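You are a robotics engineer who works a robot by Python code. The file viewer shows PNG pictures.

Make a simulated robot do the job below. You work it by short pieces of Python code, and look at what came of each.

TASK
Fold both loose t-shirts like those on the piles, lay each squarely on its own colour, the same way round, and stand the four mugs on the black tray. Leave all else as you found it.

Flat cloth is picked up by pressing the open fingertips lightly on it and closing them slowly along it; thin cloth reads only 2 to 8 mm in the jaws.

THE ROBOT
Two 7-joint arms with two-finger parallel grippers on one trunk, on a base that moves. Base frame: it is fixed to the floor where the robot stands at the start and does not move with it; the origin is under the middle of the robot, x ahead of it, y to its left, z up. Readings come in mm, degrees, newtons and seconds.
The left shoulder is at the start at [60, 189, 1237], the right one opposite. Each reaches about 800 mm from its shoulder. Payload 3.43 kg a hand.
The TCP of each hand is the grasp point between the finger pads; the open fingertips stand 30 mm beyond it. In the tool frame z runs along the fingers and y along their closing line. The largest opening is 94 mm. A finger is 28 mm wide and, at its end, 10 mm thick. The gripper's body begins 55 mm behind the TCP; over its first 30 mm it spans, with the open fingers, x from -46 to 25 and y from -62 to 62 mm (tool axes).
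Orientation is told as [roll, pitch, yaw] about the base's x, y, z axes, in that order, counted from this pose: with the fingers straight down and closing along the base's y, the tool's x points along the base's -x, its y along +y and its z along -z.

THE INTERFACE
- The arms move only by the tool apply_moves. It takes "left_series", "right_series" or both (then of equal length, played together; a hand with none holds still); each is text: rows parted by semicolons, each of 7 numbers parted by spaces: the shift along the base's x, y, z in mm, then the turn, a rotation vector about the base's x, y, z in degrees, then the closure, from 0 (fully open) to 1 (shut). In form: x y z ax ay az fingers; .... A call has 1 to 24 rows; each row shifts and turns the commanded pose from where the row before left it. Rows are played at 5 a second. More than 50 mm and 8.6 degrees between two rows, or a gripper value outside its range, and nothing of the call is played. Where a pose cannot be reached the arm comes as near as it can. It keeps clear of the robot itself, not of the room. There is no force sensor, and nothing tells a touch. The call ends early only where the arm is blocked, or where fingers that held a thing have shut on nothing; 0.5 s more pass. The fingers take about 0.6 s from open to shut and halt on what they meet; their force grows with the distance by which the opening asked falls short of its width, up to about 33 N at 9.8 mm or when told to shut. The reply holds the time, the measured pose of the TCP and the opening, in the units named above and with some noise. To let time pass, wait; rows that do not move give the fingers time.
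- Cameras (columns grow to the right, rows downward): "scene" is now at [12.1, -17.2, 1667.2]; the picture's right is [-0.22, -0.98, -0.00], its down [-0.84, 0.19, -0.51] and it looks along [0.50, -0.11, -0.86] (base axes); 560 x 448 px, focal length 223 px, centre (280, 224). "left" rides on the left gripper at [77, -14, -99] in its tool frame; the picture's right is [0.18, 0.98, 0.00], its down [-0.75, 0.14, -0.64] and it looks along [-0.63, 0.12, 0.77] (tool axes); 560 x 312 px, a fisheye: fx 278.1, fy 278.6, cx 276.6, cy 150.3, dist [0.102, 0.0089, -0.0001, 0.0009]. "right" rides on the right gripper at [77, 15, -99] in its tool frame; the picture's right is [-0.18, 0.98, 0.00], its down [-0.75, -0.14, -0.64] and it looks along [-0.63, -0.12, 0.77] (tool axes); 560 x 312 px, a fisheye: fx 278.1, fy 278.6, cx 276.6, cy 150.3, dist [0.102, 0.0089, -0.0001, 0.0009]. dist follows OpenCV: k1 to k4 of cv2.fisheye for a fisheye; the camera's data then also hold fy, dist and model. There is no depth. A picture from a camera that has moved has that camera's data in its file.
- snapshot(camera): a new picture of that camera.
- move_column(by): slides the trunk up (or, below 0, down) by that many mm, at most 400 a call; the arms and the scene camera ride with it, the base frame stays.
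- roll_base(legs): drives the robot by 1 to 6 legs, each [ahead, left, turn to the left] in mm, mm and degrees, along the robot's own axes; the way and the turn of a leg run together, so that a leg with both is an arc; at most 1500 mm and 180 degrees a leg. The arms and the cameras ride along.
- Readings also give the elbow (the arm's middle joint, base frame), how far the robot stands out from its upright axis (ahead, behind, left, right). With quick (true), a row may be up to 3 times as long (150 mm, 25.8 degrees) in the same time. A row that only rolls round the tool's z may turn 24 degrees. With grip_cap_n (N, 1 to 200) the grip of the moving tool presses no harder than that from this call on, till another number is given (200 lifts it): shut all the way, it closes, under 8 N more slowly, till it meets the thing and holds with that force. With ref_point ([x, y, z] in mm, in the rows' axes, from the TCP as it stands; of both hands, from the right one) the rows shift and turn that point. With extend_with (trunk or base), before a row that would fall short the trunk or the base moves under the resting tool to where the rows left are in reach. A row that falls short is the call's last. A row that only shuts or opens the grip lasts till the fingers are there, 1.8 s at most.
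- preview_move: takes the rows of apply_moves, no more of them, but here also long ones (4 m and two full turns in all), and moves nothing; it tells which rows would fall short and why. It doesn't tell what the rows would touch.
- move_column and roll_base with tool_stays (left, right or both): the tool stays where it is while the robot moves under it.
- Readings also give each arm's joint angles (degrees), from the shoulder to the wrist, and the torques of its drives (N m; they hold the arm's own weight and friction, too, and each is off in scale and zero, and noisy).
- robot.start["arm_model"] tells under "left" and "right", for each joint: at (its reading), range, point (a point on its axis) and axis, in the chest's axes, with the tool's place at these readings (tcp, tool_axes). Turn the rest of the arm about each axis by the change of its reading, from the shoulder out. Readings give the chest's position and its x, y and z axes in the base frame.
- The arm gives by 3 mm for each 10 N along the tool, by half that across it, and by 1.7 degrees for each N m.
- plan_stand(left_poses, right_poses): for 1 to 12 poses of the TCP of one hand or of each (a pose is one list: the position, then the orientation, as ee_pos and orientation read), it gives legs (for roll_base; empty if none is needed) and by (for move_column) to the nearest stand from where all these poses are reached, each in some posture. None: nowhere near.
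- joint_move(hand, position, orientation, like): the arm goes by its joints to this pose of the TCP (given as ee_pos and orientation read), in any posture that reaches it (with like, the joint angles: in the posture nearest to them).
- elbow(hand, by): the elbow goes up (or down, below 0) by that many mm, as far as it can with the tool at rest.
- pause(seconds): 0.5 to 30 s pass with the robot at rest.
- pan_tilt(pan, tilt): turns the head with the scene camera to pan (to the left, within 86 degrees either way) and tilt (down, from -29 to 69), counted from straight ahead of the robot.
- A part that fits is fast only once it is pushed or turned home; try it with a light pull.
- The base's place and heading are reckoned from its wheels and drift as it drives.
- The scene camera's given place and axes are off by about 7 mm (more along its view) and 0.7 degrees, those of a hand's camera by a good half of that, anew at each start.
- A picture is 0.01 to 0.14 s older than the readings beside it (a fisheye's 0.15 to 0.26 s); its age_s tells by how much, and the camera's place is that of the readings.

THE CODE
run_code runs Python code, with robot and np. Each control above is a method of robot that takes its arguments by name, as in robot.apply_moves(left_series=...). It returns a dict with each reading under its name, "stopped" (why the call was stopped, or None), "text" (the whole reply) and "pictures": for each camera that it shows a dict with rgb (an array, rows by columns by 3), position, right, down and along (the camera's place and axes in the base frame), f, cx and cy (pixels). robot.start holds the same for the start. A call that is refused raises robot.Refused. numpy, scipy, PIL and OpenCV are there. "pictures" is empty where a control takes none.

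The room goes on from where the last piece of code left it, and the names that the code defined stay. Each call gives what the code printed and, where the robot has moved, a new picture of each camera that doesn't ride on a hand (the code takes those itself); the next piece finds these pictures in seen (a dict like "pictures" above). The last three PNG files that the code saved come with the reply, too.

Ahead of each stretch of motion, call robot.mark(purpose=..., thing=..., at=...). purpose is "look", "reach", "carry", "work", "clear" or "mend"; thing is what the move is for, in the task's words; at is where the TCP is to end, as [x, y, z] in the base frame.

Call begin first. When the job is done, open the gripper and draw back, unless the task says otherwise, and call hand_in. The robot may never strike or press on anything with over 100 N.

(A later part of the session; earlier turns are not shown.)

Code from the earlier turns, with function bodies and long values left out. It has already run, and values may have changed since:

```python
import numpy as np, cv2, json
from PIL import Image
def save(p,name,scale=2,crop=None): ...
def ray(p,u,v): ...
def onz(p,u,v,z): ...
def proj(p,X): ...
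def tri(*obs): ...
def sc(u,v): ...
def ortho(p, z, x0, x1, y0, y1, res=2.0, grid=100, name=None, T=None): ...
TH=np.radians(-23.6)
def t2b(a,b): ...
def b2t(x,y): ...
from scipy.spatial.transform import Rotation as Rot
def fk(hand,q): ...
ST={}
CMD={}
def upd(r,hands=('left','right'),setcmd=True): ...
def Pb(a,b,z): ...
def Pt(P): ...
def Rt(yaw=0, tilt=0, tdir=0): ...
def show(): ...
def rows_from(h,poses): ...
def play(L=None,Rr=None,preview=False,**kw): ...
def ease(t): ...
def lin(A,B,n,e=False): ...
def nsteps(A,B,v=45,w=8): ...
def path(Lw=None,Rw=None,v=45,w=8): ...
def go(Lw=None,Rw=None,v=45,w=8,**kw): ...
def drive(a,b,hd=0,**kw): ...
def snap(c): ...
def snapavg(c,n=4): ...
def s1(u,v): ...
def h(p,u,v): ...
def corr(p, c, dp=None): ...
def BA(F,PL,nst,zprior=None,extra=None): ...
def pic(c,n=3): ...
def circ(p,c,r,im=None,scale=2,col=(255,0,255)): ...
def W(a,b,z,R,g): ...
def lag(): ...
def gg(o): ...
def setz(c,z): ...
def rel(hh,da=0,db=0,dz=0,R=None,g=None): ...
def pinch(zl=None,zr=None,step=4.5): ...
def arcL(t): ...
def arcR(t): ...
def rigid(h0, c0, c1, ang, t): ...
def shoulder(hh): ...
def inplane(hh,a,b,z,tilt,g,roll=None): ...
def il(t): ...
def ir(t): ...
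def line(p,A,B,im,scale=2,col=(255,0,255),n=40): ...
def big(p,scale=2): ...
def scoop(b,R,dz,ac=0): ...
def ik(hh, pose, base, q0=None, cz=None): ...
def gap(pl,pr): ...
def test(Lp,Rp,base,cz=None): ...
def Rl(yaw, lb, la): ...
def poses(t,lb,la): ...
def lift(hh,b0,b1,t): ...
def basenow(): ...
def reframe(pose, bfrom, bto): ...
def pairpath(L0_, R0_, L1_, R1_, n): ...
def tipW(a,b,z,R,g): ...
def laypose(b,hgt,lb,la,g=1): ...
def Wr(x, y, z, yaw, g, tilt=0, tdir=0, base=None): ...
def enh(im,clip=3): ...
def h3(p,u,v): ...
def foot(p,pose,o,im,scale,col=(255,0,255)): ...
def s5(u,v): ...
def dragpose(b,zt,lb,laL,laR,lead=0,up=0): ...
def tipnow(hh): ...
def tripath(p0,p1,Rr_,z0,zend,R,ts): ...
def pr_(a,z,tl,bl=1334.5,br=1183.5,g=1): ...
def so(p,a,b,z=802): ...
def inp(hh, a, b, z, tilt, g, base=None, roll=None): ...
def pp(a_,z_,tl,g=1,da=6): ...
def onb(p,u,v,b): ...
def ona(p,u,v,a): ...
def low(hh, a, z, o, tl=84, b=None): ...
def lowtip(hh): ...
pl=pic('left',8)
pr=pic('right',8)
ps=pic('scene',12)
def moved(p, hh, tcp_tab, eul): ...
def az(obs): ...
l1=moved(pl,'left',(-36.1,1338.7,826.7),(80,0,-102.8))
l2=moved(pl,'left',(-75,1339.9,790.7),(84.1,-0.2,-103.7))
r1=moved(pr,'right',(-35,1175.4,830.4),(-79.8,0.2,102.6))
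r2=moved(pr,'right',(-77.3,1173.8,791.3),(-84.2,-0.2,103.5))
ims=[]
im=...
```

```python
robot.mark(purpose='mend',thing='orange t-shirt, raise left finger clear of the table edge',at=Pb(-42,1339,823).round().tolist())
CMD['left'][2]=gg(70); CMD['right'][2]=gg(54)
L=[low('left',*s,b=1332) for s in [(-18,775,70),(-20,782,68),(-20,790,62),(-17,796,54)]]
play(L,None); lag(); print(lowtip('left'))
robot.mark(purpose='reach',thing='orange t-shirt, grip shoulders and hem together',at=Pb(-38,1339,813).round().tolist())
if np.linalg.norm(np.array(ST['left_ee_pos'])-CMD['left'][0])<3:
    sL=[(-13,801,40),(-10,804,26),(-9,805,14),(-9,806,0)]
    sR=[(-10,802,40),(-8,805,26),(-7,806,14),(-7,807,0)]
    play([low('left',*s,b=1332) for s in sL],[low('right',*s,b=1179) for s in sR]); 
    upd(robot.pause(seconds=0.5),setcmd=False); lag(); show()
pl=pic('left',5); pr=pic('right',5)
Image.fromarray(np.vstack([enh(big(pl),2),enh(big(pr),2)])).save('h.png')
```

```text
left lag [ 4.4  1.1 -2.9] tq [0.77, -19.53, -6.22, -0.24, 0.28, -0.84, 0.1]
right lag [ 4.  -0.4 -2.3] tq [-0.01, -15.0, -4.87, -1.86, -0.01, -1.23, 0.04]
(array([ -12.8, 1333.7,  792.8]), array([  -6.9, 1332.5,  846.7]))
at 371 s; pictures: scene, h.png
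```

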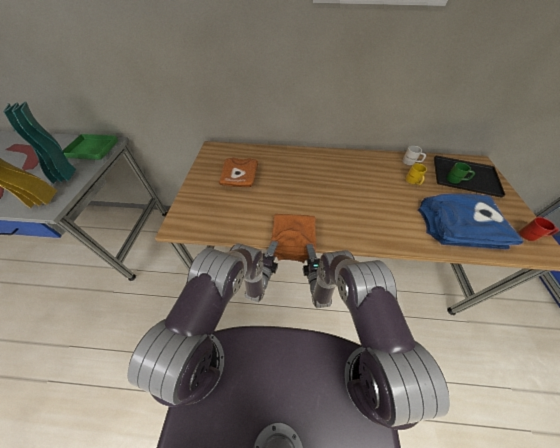

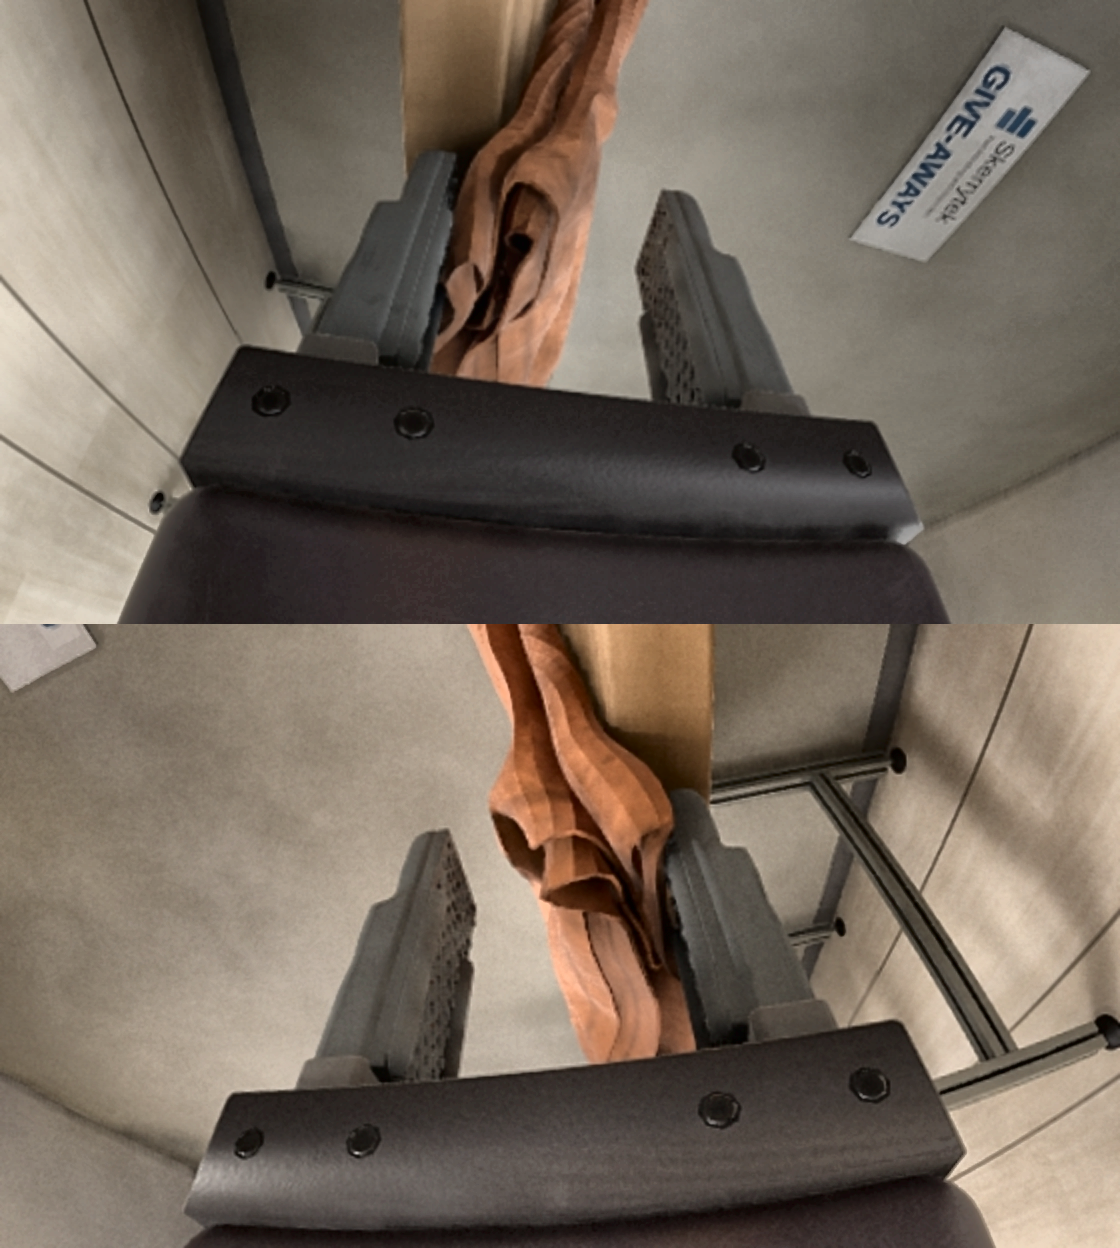

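```python
gL,gR=CMD['left'][2],CMD['right'][2]
upd(ST); print(lowtip('left'),lowtip('right'))
sL=[(-11,799,42),(-10,803,28),(-9,805,15),(-9,806,0),(-11,808,0)]
sR=[(-8,800,42),(-7,804,28),(-7,806,15),(-7,807,0),(-9,809,0)]
play([low('left',*s,b=1332.5) for s in sL],[low('right',*s,b=1179) for s in sR]); lag(); show()
pl=pic('left',5); pr=pic('right',5); ps=pic('scene',12)
Image.fromarray(np.vstack([enh(big(pl),2),enh(big(pr),2)])).save('h.png')
im=ortho(ps,815,-100,250,1050,1450,0.5,20,None,T=t2b); Image.fromarray(enh(im,2)).save('s.png')
```

```text
(array([ -12.8, 1333.7,  792.8]), array([  -6.9, 1332.5,  846.7])) (array([  -9.5, 1179.2,  794.2]), array([  -3.5, 1180.2,  847.7]))
left lag [ 0.3 -1.2 -0.3] tq [0.8, -19.94, -6.2, -0.2, 0.29, -0.8, 0.11]
right lag [-0.5  0.4  0.8] tq [-0.29, -14.11, -5.37, -1.79, -0.1, -1.15, 0.02]
left tab [ -39.2 1338.   816.3] [ 8.430e+01  1.000e-01 -1.027e+02] open 8.2 q [-14.5, 90.1, 40.1, 52.5, 0.7, -87.2, -90.1]
right tab [ -40.  1173.   818.4] [-8.400e+01 -1.000e-01  1.027e+02] open 7.0 q [-11.3, 89.3, 39.8, 56.0, -0.3, -89.2, -89.9]
base tab [-567.7 1256.9] 1.1 chest z 1238.3 t 372.2 stopped None out [560.0, 250.0, 270.0, 270.0]
at 374 s; pictures: scene, h.png, s.png
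```

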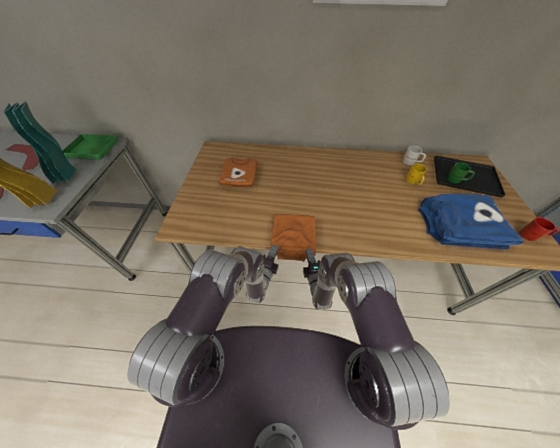

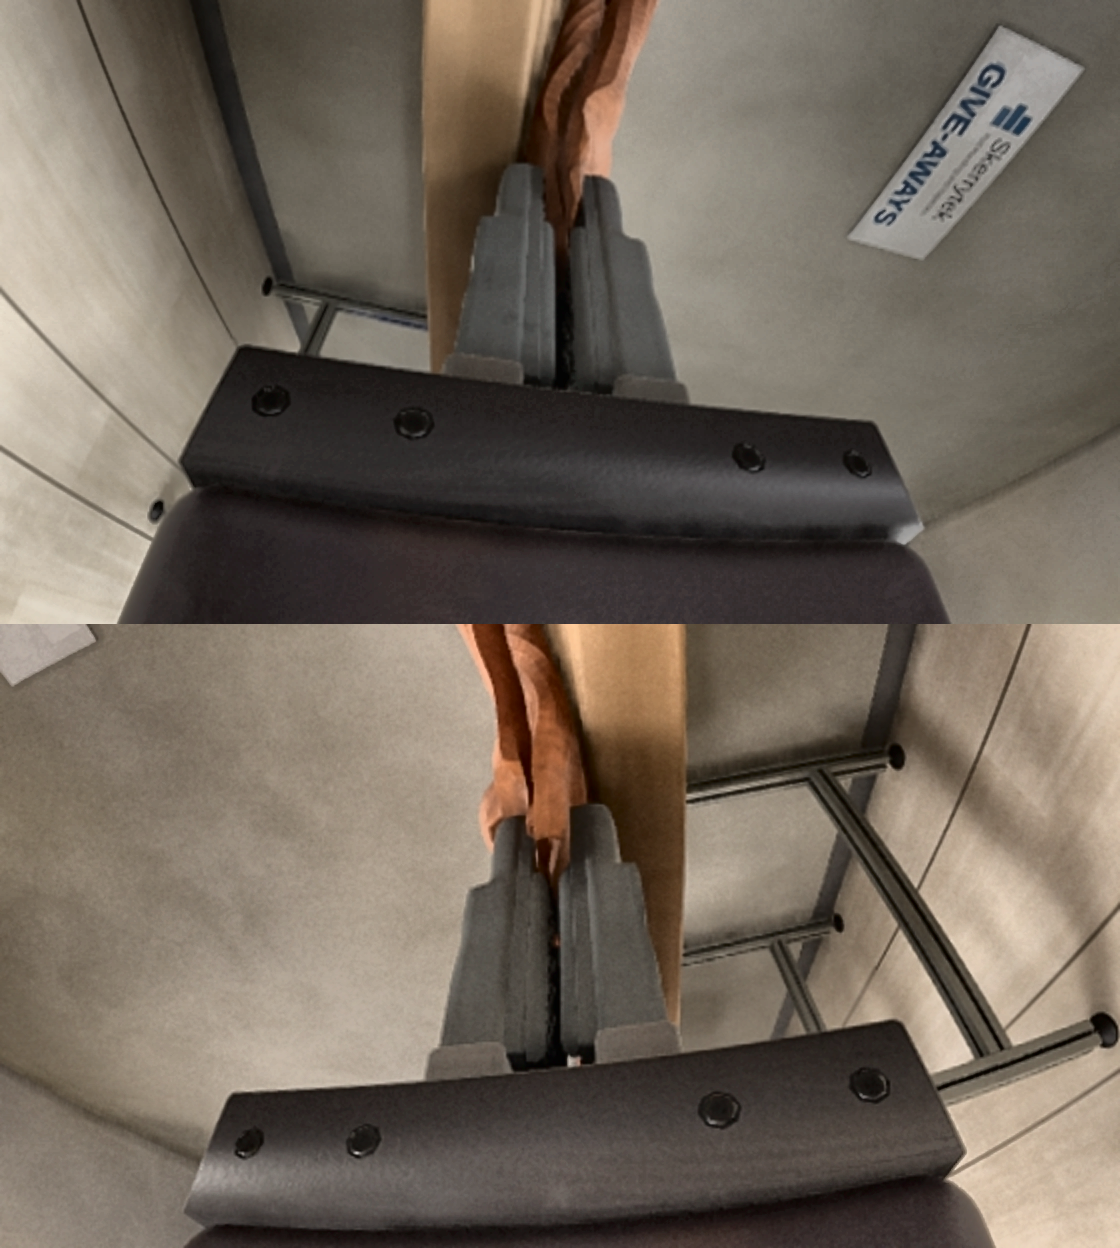

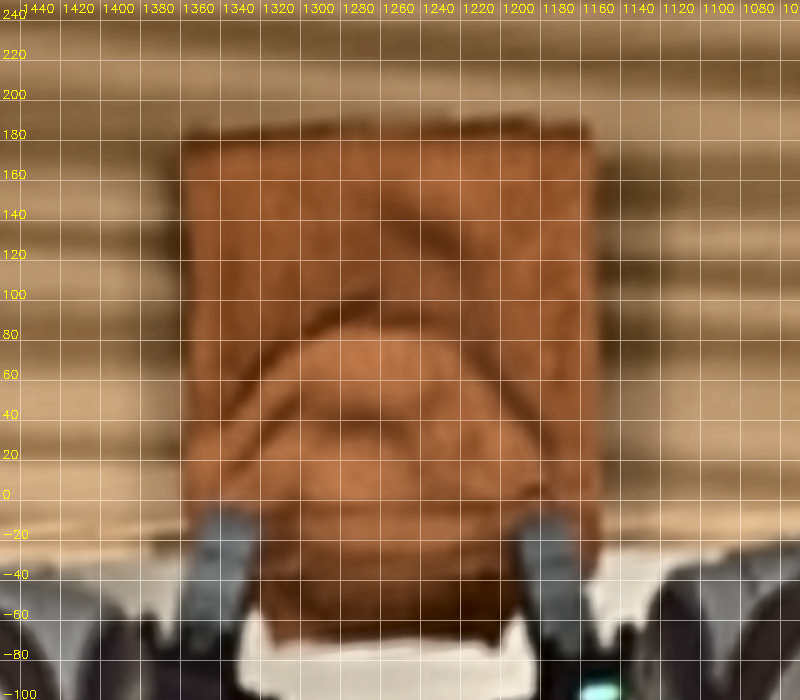

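```python
save(ps,'s.png',6,crop=(110,200,260,300))
for uv in [(132,277),(165,213)]: print(uv,Pt(onz(ps,*uv,10)).round())
bN=basenow()
for a_,z_,tl in [(-5,860,72),(5,930,55),(10,1000,40),(0,1060,28),(-80,1078,18),(-170,1078,12)]:
    test(inp('left',a_,1332.5,z_,tl,1),inp('right',a_,1179,z_+2,tl,1),bN)
for bF in [(0,1550,3),(20,1560,3)]:
  for a_,z_,tl in [(375,1060,12),(375,1030,10),(470,945,5),(565,862,0),(625,866,0),(625,866,12)]:
    bc=1600+(a_-370)*0.05
    test(inp('left',a_-4,bc+76.5,z_,tl,1,bF),inp('right',a_+4,bc-76.5,z_+3,tl,1,bF),bF)
```

```text
(132, 277) [  90. 2500.   10.]
(165, 213) [ 761. 2513.   10.]
(np.float64(-567.6995172017719), np.float64(1256.9499067858173), np.float64(1.1000000000000014)) None L 0 [-13.0, 62.0, 58.0, 60.0, -0.0, -72.0, -90.0] x [535.  74.] R 0 [-12.0, 61.0, 59.0, 61.0, 1.0, -73.0, -90.0] gap 166
(np.float64(-567.6995172017719), np.float64(1256.9499067858173), np.float64(1.1000000000000014)) None L 0 [-13.0, 38.0, 53.0, 79.0, -0.0, -45.0, -90.0] x [549.  73.] R 0 [-11.0, 37.0, 54.0, 81.0, 1.0, -46.0, -90.0] gap 164
(np.float64(-567.6995172017719), np.float64(1256.9499067858173), np.float64(1.1000000000000014)) None L 0 [-13.0, 27.0, 40.0, 86.0, -1.0, -14.0, -90.0] x [559.  71.] R 0 [-11.0, 26.0, 41.0, 88.0, 1.0, -15.0, -90.0] gap 162
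(np.float64(-567.6995172017719), np.float64(1256.9499067858173), np.float64(1.1000000000000014)) None L 0 [-14.0, 23.0, 31.0, 85.0, 0.0, 13.0, -91.0] x [554.  70.] R 0 [-11.0, 22.0, 31.0, 87.0, -1.0, 12.0, -89.0] gap 160
(np.float64(-567.6995172017719), np.float64(1256.9499067858173), np.float64(1.1000000000000014)) None L 0 [-16.0, 14.0, 30.0, 96.0, 0.0, 22.0, -90.0] x [479.  71.] R 0 [-14.0, 12.0, 30.0, 98.0, -0.0, 22.0, -89.0] gap 158
(np.float64(-567.6995172017719), np.float64(1256.9499067858173), np.float64(1.1000000000000014)) None L 0 [-19.0, 4.0, 30.0, 111.0, 0.0, 23.0, -90.0] x [392.  73.] R 0 [-17.0, 2.0, 30.0, 113.0, -0.0, 23.0, -89.0] gap 157
(0, 1550, 3) None L 0 [-14.0, 1.0, 32.0, 118.0, 0.0, 17.0, -91.0] x [369. 111.] R 0 [-24.0, 4.0, 32.0, 113.0, -0.0, 19.0, -89.0] gap 157
(0, 1550, 3) None L 0 [-14.0, 6.0, 35.0, 116.0, 0.0, 14.0, -91.0] x [370. 111.] R 0 [-24.0, 8.0, 34.0, 111.0, -0.0, 17.0, -89.0] gap 157
(0, 1550, 3) None L 0 [-11.0, 33.0, 34.0, 86.0, -0.0, 22.0, -90.0] x [468. 110.] R 0 [-19.0, 35.0, 32.0, 83.0, 0.0, 25.0, -90.0] gap 155
(0, 1550, 3) None L 0 [-9.0, 68.0, 18.0, 52.0, -0.0, 42.0, -90.0] x [566. 109.] R 0 [-16.0, 71.0, 15.0, 48.0, 0.0, 45.0, -90.0] gap 153
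(0, 1550, 3) None L 6 [-8.0, 93.0, -12.0, 43.0, -0.0, 55.0, -90.0] x [623. 109.] R 12 [-14.0, 94.0, -12.0, 41.0, 0.0, 55.0, -90.0] gap 155
(0, 1550, 3) None L 0 [-8.0, 71.0, 17.0, 48.0, 0.0, 33.0, -90.0] x [620. 110.] R 0 [-14.0, 74.0, 14.0, 44.0, 0.0, 36.0, -90.0] gap 156
(20, 1560, 3) None L 0 [-17.0, -1.0, 32.0, 122.0, 0.0, 15.0, -91.0] x [349. 103.] R 0 [-25.0, 1.0, 32.0, 119.0, -0.0, 17.0, -89.0] gap 158
(20, 1560, 3) None L 0 [-17.0, 4.0, 35.0, 119.0, 0.0, 12.0, -91.0] x [350. 102.] R 0 [-25.0, 5.0, 35.0, 116.0, -0.0, 14.0, -89.0] gap 157
(20, 1560, 3) None L 0 [-13.0, 30.0, 36.0, 90.0, -0.0, 19.0, -90.0] x [448. 101.] R 0 [-19.0, 31.0, 34.0, 88.0, 0.0, 22.0, -90.0] gap 155
(20, 1560, 3) None L 0 [-10.0, 63.0, 22.0, 57.0, -0.0, 38.0, -90.0] x [545. 100.] R 0 [-15.0, 65.0, 20.0, 55.0, 0.0, 40.0, -90.0] gap 153
(20, 1560, 3) None L 0 [-9.0, 81.0, 7.0, 38.0, -0.0, 53.0, -90.0] x [605. 100.] R 0 [-14.0, 91.0, -11.0, 45.0, 0.0, 55.0, -90.0] gap 153
(20, 1560, 3) None L 0 [-9.0, 65.0, 21.0, 54.0, 0.0, 28.0, -90.0] x [599. 101.] R 0 [-14.0, 67.0, 19.0, 51.0, 0.0, 30.0, -90.0] gap 156
at 374 s; pictures: s.png
```

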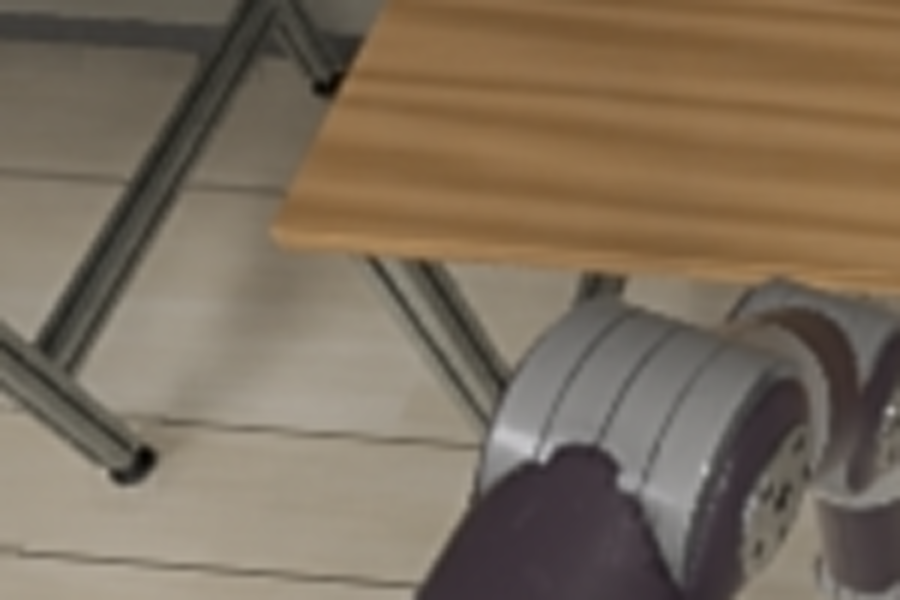

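```python
for uv in [(170.5,243),(182,243),(190,270)]: print(uv,ona(ps,*uv,35).round())
robot.mark(purpose='carry',thing='orange t-shirt, lift the folded shirt',at=Pb(-175,1334,1105).round().tolist())
def pq(a_,z_,tl): return inp('left',a_,1332.5,z_,tl,1),inp('right',a_,1179,z_+2.5,tl,1)
ws=[pq(-12,828,82),pq(-5,865,72),pq(8,930,55),pq(14,995,40),pq(0,1050,28),pq(-70,1074,19),pq(-168,1076,12)]
Lw=[w_[0] for w_ in ws]; Rw=[w_[1] for w_ in ws]
r=go(Lw,Rw,v=[15,25,30,25,22,28,28],w=7,preview=True)
if 'every row' in r['text']:
    go(Lw,Rw,v=[15,25,30,25,22,28,28],w=7); show()
    pl=pic('left',5); pr=pic('right',5); ps=pic('scene',12)
    Image.fromarray(np.vstack([enh(big(pl),2),enh(big(pr),2)])).save('h.png')
    save(ps,'s.png',4,crop=(170,130,420,340))
```

```text
(170.5, 243) [  35. 1893.  685.]
(182, 243) [  35. 1827.  695.]
(190, 270) [  35. 1890.  368.]
every row is in reach
left tab [-174.2 1333.5 1104.9] [  12.3    0.  -108.7] open 7.8 q [-19.9, 7.7, 23.6, 115.4, -0.2, 20.8, -89.7]
right tab [-173.5 1177.  1108.2] [-1.220e+01 -1.000e-01  1.078e+02] open 6.7 q [-16.9, 6.8, 22.4, 117.9, 0.1, 20.6, -89.9]
base tab [-567.7 1256.9] 1.1 chest z 1238.5 t 378.6 stopped None out [440.0, 250.0, 270.0, 270.0]
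at 380 s; pictures: scene, h.png, s.png
```

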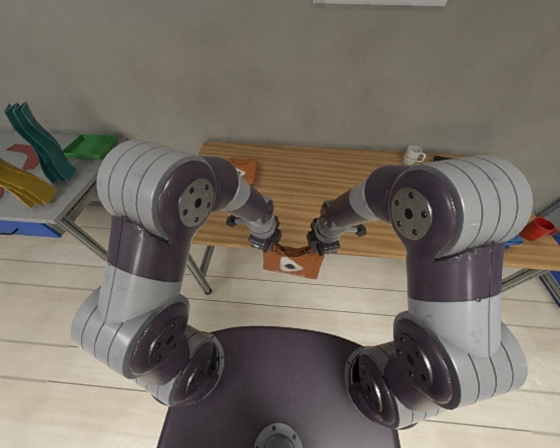

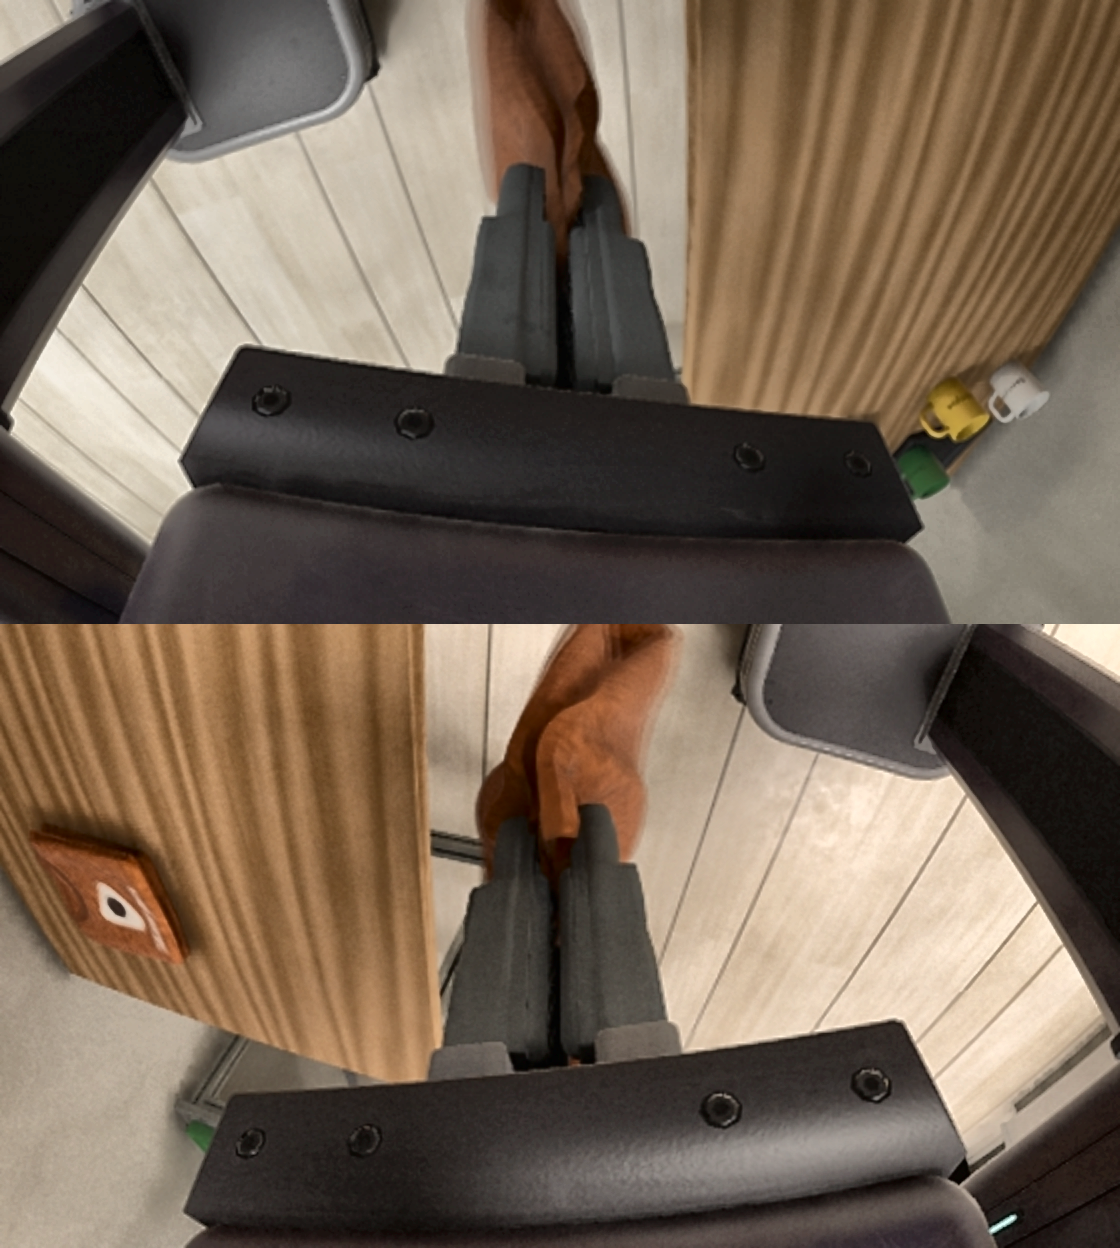

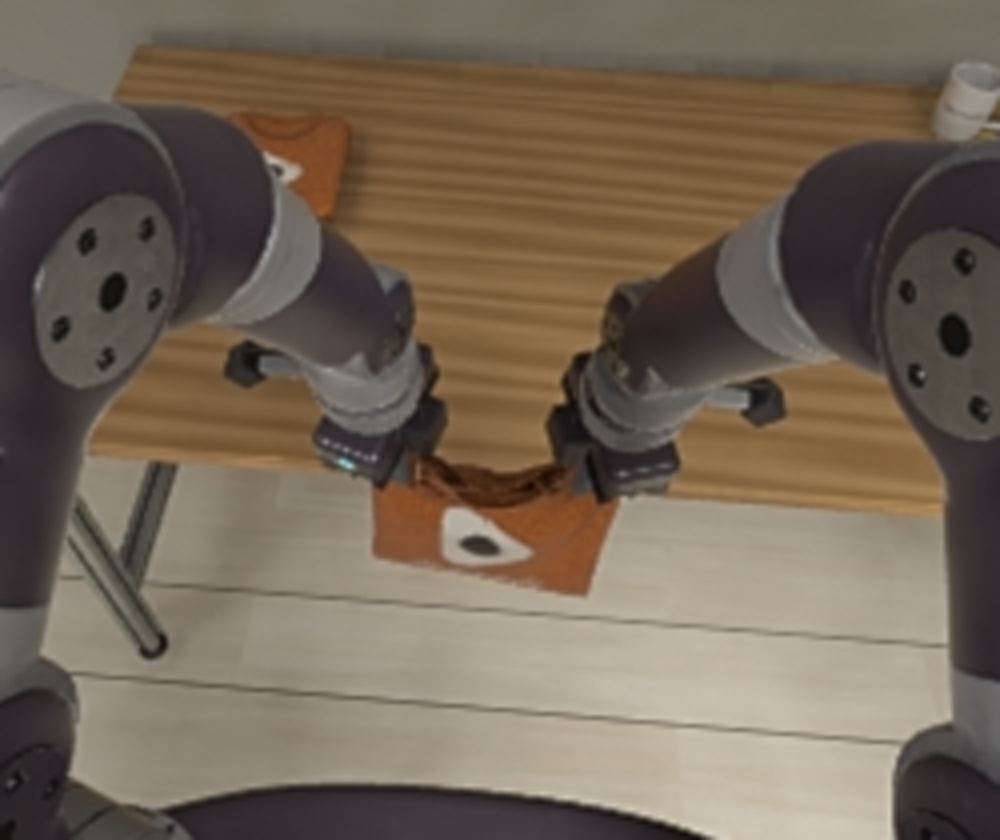

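```python
print('leg foot',Pt(onz(ps,208,291.5,10)).round())
X,e=tri(h(pr,117,906-624),(ps,170+277/4-0.4,130+171/4-0.4)); print('dot',Pt(X).round(1),e)
robot.mark(purpose='carry',thing='orange t-shirt, to the orange pile',at=Pb(375,1676,1090).round().tolist())
r=drive(-8,1535,2.5); show()
upd(robot.pause(seconds=0.8),setcmd=False)
pl=pic('left',8); pr=pic('right',8); ps=pic('scene',12)
Image.fromarray(np.vstack([enh(big(pl),2),enh(big(pr),2)])).save('h.png')
save(ps,'s.png',4,crop=(170,130,420,340))
i1=ortho(pl,837,300,660,1440,1760,0.6,20,None,T=t2b); i2=ortho(pr,840,300,660,1440,1760,0.6,20,None,T=t2b)
Image.fromarray(np.hstack([enh(i1,2),enh(i2,2)])).save('o.png')
```

```text
leg foot [  33. 1864.   10.]
dot [ 445.6 1593.   841.1] [2.2, 2.2]
left tab [ 392.9 1627.7 1105. ] [  12.1    0.3 -107.3] open 7.8 q [-20.1, 7.9, 23.5, 115.2, -1.0, 21.3, -88.8]
right tab [ 396.7 1471.5 1107.5] [-1.220e+01 -1.000e-01  1.092e+02] open 6.7 q [-16.9, 6.9, 22.5, 117.8, 0.2, 20.5, -90.0]
base tab [   3.6 1544.7] 2.3 chest z 1238.1 t 384.5 stopped None out [440.0, 260.0, 270.0, 270.0]
at 386 s; pictures: scene, h.png, s.png, o.png
```

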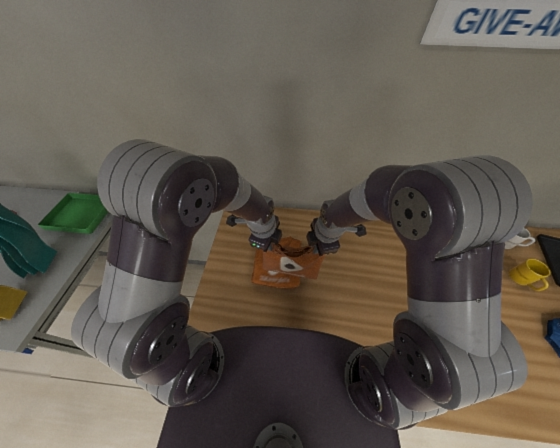

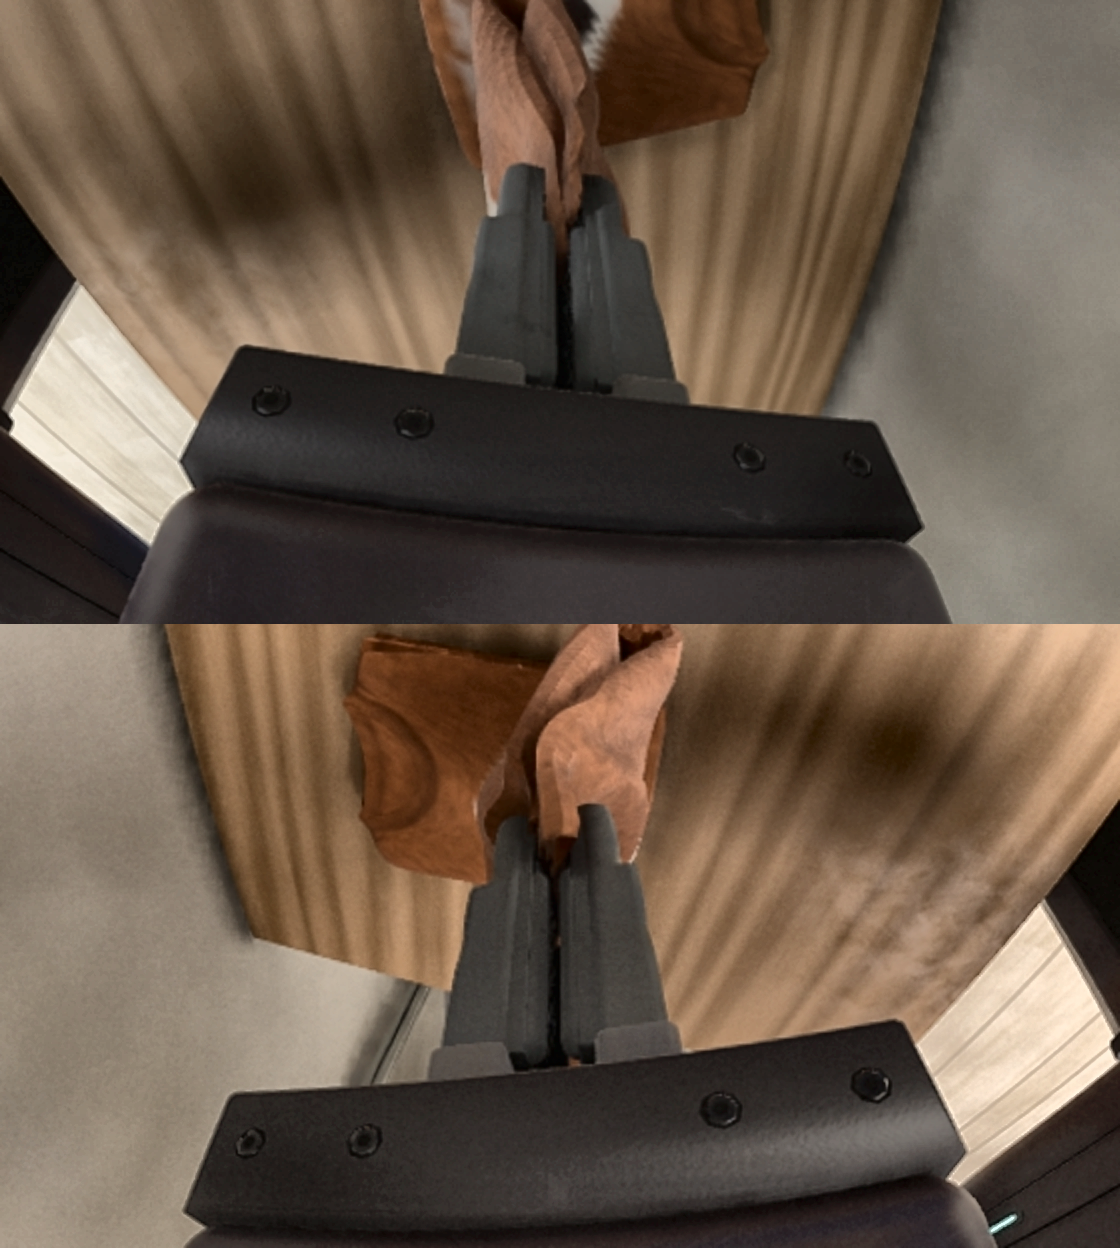

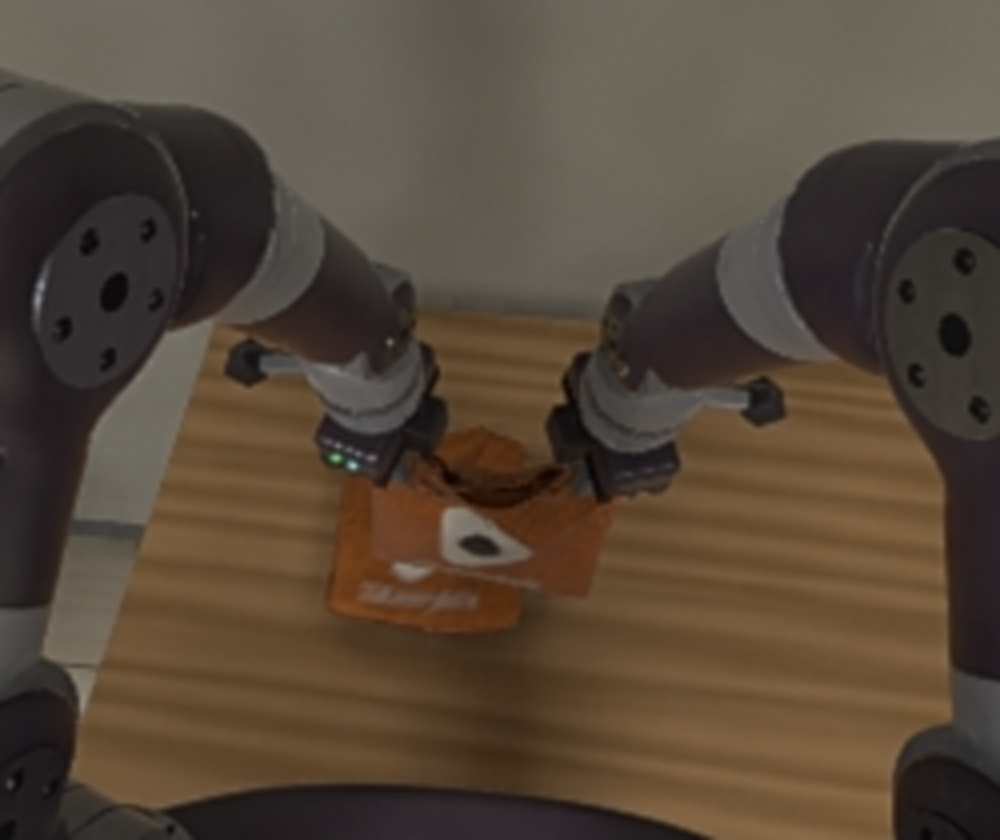

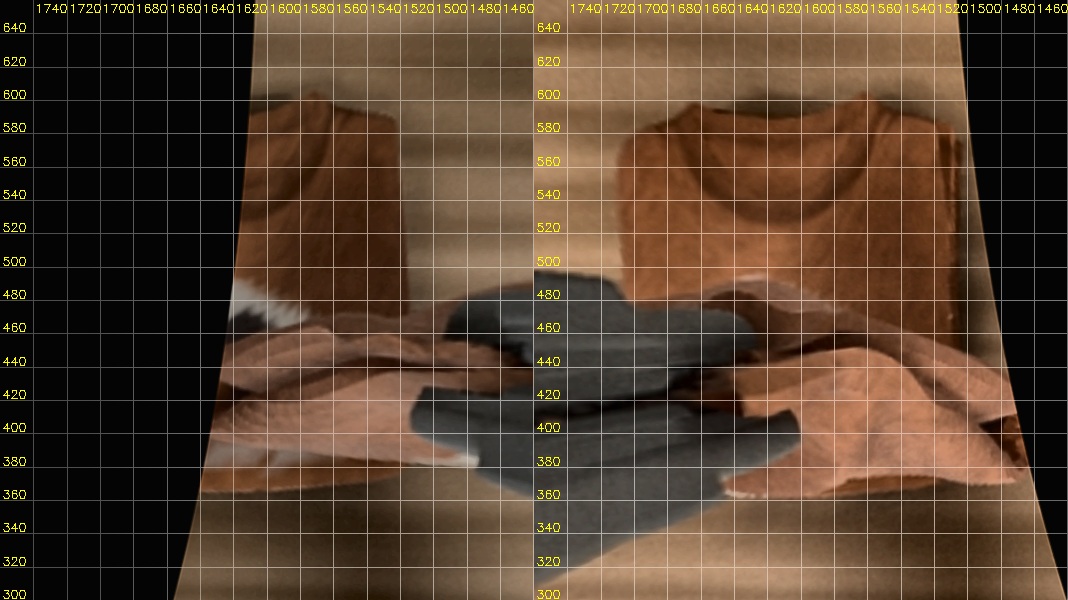

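```python
im=ortho(ps,833,300,660,1440,1760,0.4,20,None,T=t2b); Image.fromarray(enh(im,2)).save('s.png')
X,e=tri(h(pl,768,48),h(pr,345,703-624)); print('R neck tip',Pt(X).round(1),e)
X,e=tri(h(pl,747,114),h(pr,366,642-624)); print('R shoulder corner',Pt(X).round(1),e)
S=lambda u,v:(ps,170+(u+0.5)/4-0.5,130+(v+0.5)/4-0.5)
X,e=tri(S(480,425),h(pr,345,703-624),h(pl,768,48)); print('R neck tip 3',Pt(X).round(1),e)
for hh,p in(('l',pl),('r',pr),('s',ps)): print(hh,Pt(p['position']).round())
for z in (880,): print('packet corners',Pt(onz(*S(373,560),z)).round(),Pt(onz(*S(587,596),z)).round())
print(tipnow('left').round(1),tipnow('right').round(1))
```

```text
R neck tip [ 612.7 1569.3  823.9] [0.1, 0.1]
R shoulder corner [ 594.5 1517.3  826. ] [3.3, 3.3]
R neck tip 3 [ 612.7 1569.5  824.1] [0.5, 0.3, 0.2]
l [ 382. 1712. 1201.]
r [ 387. 1388. 1201.]
s [  22. 1547. 1677.]
packet corners [ 403. 1657.  880.] [ 390. 1449.  880.]
[ 398.9 1626.  1075.7] [ 402.6 1473.6 1078.2]
at 386 s; pictures: s.png
```

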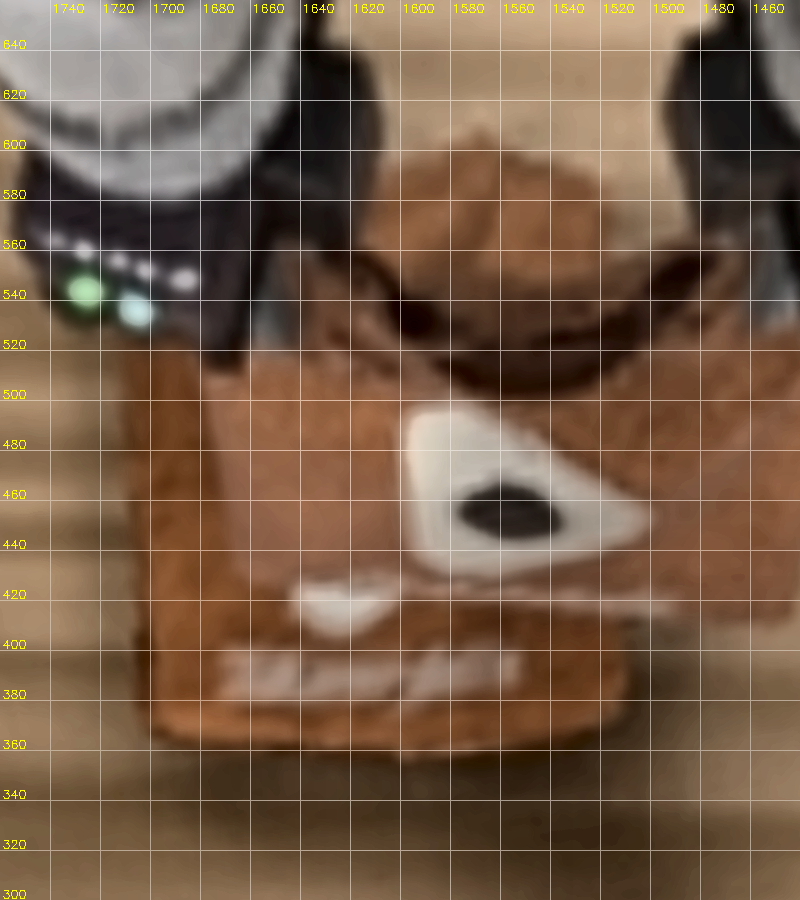

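```python
def Rlay(hh,tilt,psi):
    s=-1 if hh=='left' else 1
    Rg_=Rot.from_rotvec([0,0,-TH])*Rt(s*12.7+s*90,84,s*12.7)
    return Rot.from_rotvec([0,0,TH+np.radians(psi)])*Rot.from_rotvec([0,np.radians(84-tilt),0])*Rg_
def lay(a,b,z,tilt,g=1,psi=4,half=77):
    d=np.array([-np.sin(np.radians(psi)),np.cos(np.radians(psi))])*half
    return tipW(a+d[0],b+d[1],z,Rlay('left',tilt,psi),g),tipW(a-d[0],b-d[1],z+2.5,Rlay('right',tilt,psi),g)
print((Rot.from_rotvec([0,0,-TH])*Rlay('left',8,4)).apply([0,0,-1]).round(2),(Rot.from_rotvec([0,0,-TH])*Rlay('left',8,4)).apply([0,1,0]).round(2))
for w_ in [lay(374,1604,1056,6),lay(470,1611,955,3),lay(560,1619,860,0),lay(620,1622,862,8)]: test(w_[0],w_[1],basenow())
robot.mark(purpose='carry',thing='orange t-shirt, lay it on the orange pile',at=Pb(555,1702,890).round().tolist())
w_=lay(374,1604,1056,6)
L=lin(CMD['left'],w_[0],7,e=True); R_=lin(CMD['right'],w_[1],7,e=True)
r=play(L,R_,preview=True)
if 'every row' in r['text']:
    play(L,R_); show()
    pl=pic('left',8); pr=pic('right',8); ps=pic('scene',12)
    Image.fromarray(np.vstack([enh(big(pl),2),enh(big(pr),2)])).save('h.png')
    im=ortho(ps,850,300,660,1440,1760,0.4,20,None,T=t2b); Image.fromarray(enh(im,2)).save('s.png')
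```

```text
[ 0.15 -0.21 -0.97] [0.99 0.05 0.14]
(np.float64(3.477505757183053), np.float64(1544.685494511329), np.float64(2.3000000000000007)) None L 0 [-3.0, -3.0, 41.0, 111.0, 28.0, 26.0, -112.0] x [366. 130.] R 0 [-20.0, 2.0, 39.0, 106.0, 25.0, 25.0, -95.0] gap 167
(np.float64(3.477505757183053), np.float64(1544.685494511329), np.float64(2.3000000000000007)) None L 0 [-2.0, 27.0, 42.0, 82.0, 27.0, 28.0, -112.0] x [463. 134.] R 0 [-15.0, 31.0, 38.0, 79.0, 25.0, 28.0, -100.0] gap 167
(np.float64(3.477505757183053), np.float64(1544.685494511329), np.float64(2.3000000000000007)) None L 0 [-1.0, 64.0, 24.0, 55.0, 20.0, 39.0, -105.0] x [555. 138.] R 0 [-13.0, 69.0, 19.0, 50.0, 19.0, 42.0, -94.0] gap 167
(np.float64(3.477505757183053), np.float64(1544.685494511329), np.float64(2.3000000000000007)) None L 0 [-1.0, 71.0, 18.0, 46.0, 20.0, 38.0, -105.0] x [611. 138.] R 0 [-12.0, 78.0, 12.0, 40.0, 17.0, 41.0, -94.0] gap 167
every row is in reach
left tab [ 364.3 1687.2 1085.4] [  6.3 -12.3 -88.5] open 7.7 q [-3.3, 4.2, 30.4, 117.5, 30.6, 24.0, -114.7]
right tab [ 376.3 1520.4 1088.1] [ -6.5 -12.3  96.9] open 6.7 q [-19.7, 9.5, 25.9, 114.5, 27.0, 22.6, -98.5]
base tab [   3.5 1544.7] 2.3 chest z 1238.2 t 387.6 stopped None out [420.0, 260.0, 260.0, 270.0]
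at 388 s; pictures: scene, h.png, s.png
```

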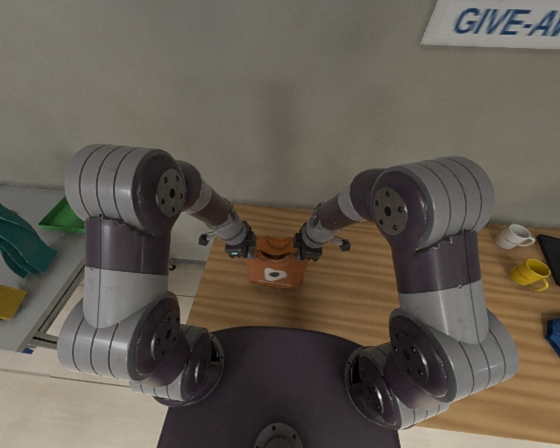

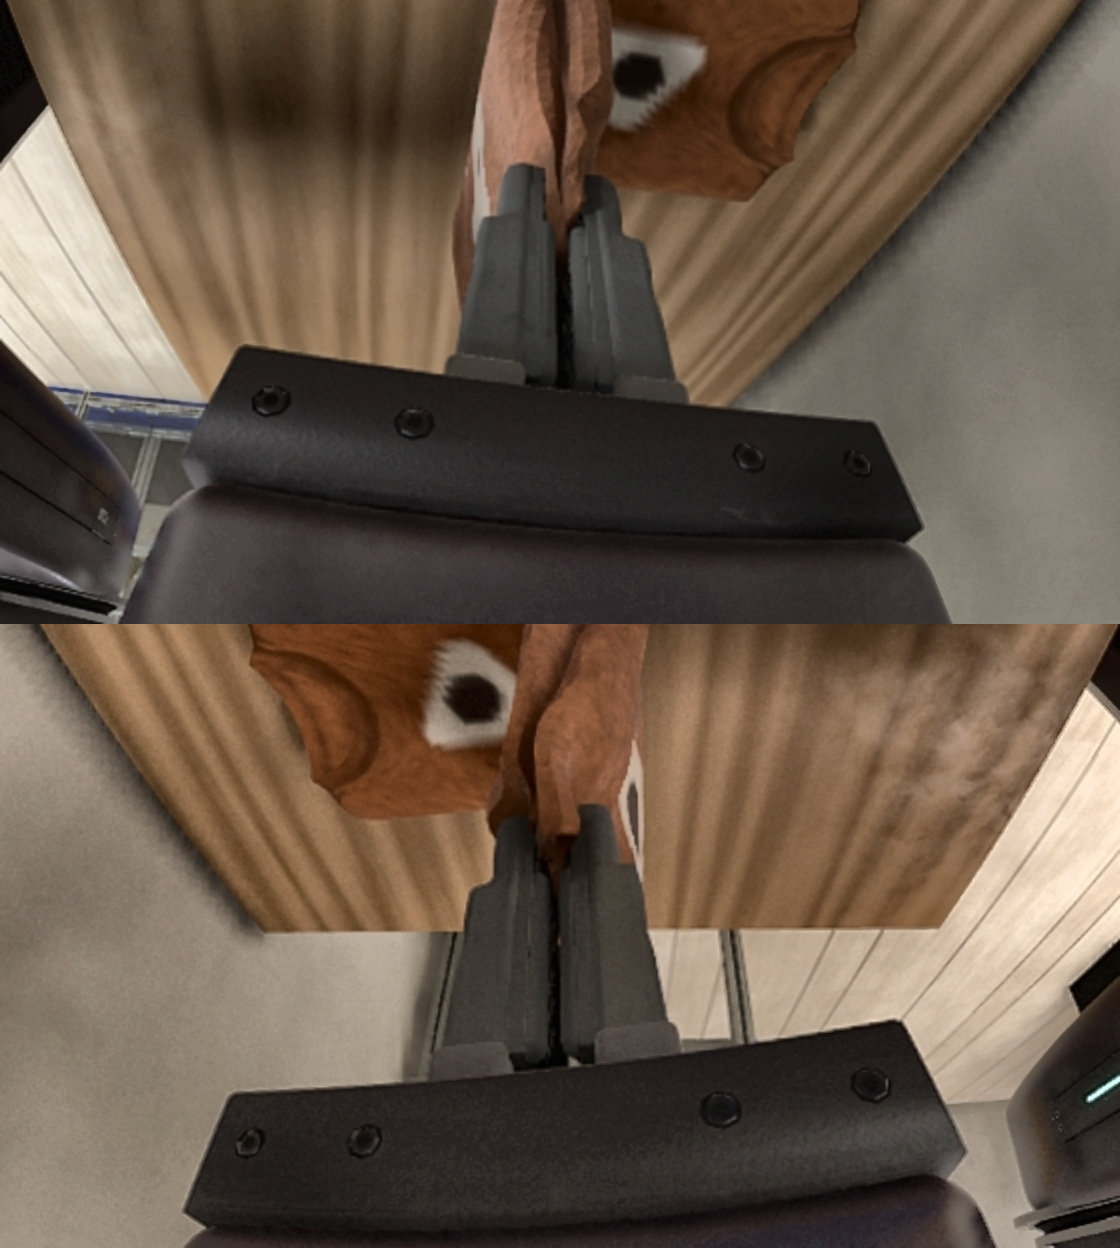

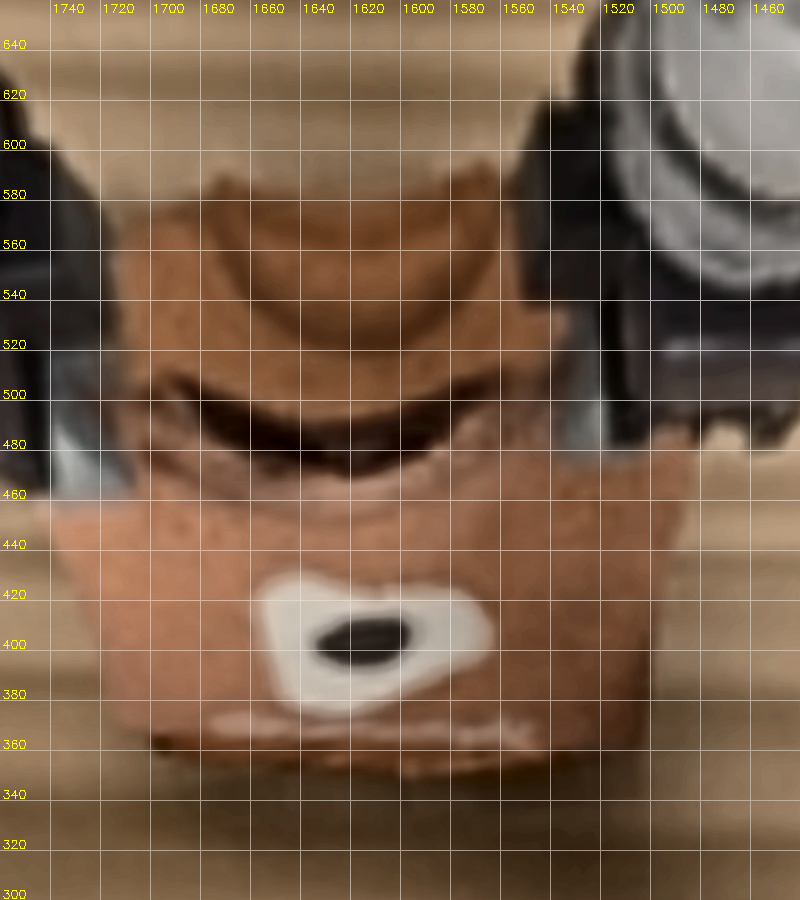

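```python
pts=[(383,1603,1043,6,9),(390,1603,1030,6,9),(407,1605,1013,5,8),(434,1607,989,4,7),(472,1611,954,3,5.5),(511,1615,916,1,4.5)]
ws=[lay(a_,b_,z_,tl,1,ps_) for a_,b_,z_,tl,ps_ in pts]
Lw=[w_[0] for w_ in ws]; Rw=[w_[1] for w_ in ws]
r=go(Lw,Rw,v=[7,8,12,18,20,20],preview=True)
if 'every row' in r['text']:
    go(Lw,Rw,v=[7,8,12,18,20,20]); show()
    pl=pic('left',6); pr=pic('right',6); ps=pic('scene',12)
    Image.fromarray(np.vstack([enh(big(pl),2),enh(big(pr),2)])).save('h.png')
    im=ortho(ps,850,300,660,1440,1760,0.4,20,None,T=t2b); Image.fromarray(enh(im,2)).save('s.png')
```

```text
every row is in reach
left tab [ 502.1 1698.8  945.3] [  1.4 -12.8 -86.9] open 7.7 q [-1.2, 46.0, 26.4, 77.8, 25.9, 30.4, -110.4]
right tab [ 515.6 1531.8  948.3] [ -1.4 -12.3  96.1] open 6.7 q [-13.9, 51.0, 20.7, 74.5, 22.8, 32.1, -98.8]
base tab [   3.5 1544.7] 2.3 chest z 1238.5 t 391.7 stopped None out [560.0, 260.0, 260.0, 270.0]
at 394 s; pictures: scene, h.png, s.png
```

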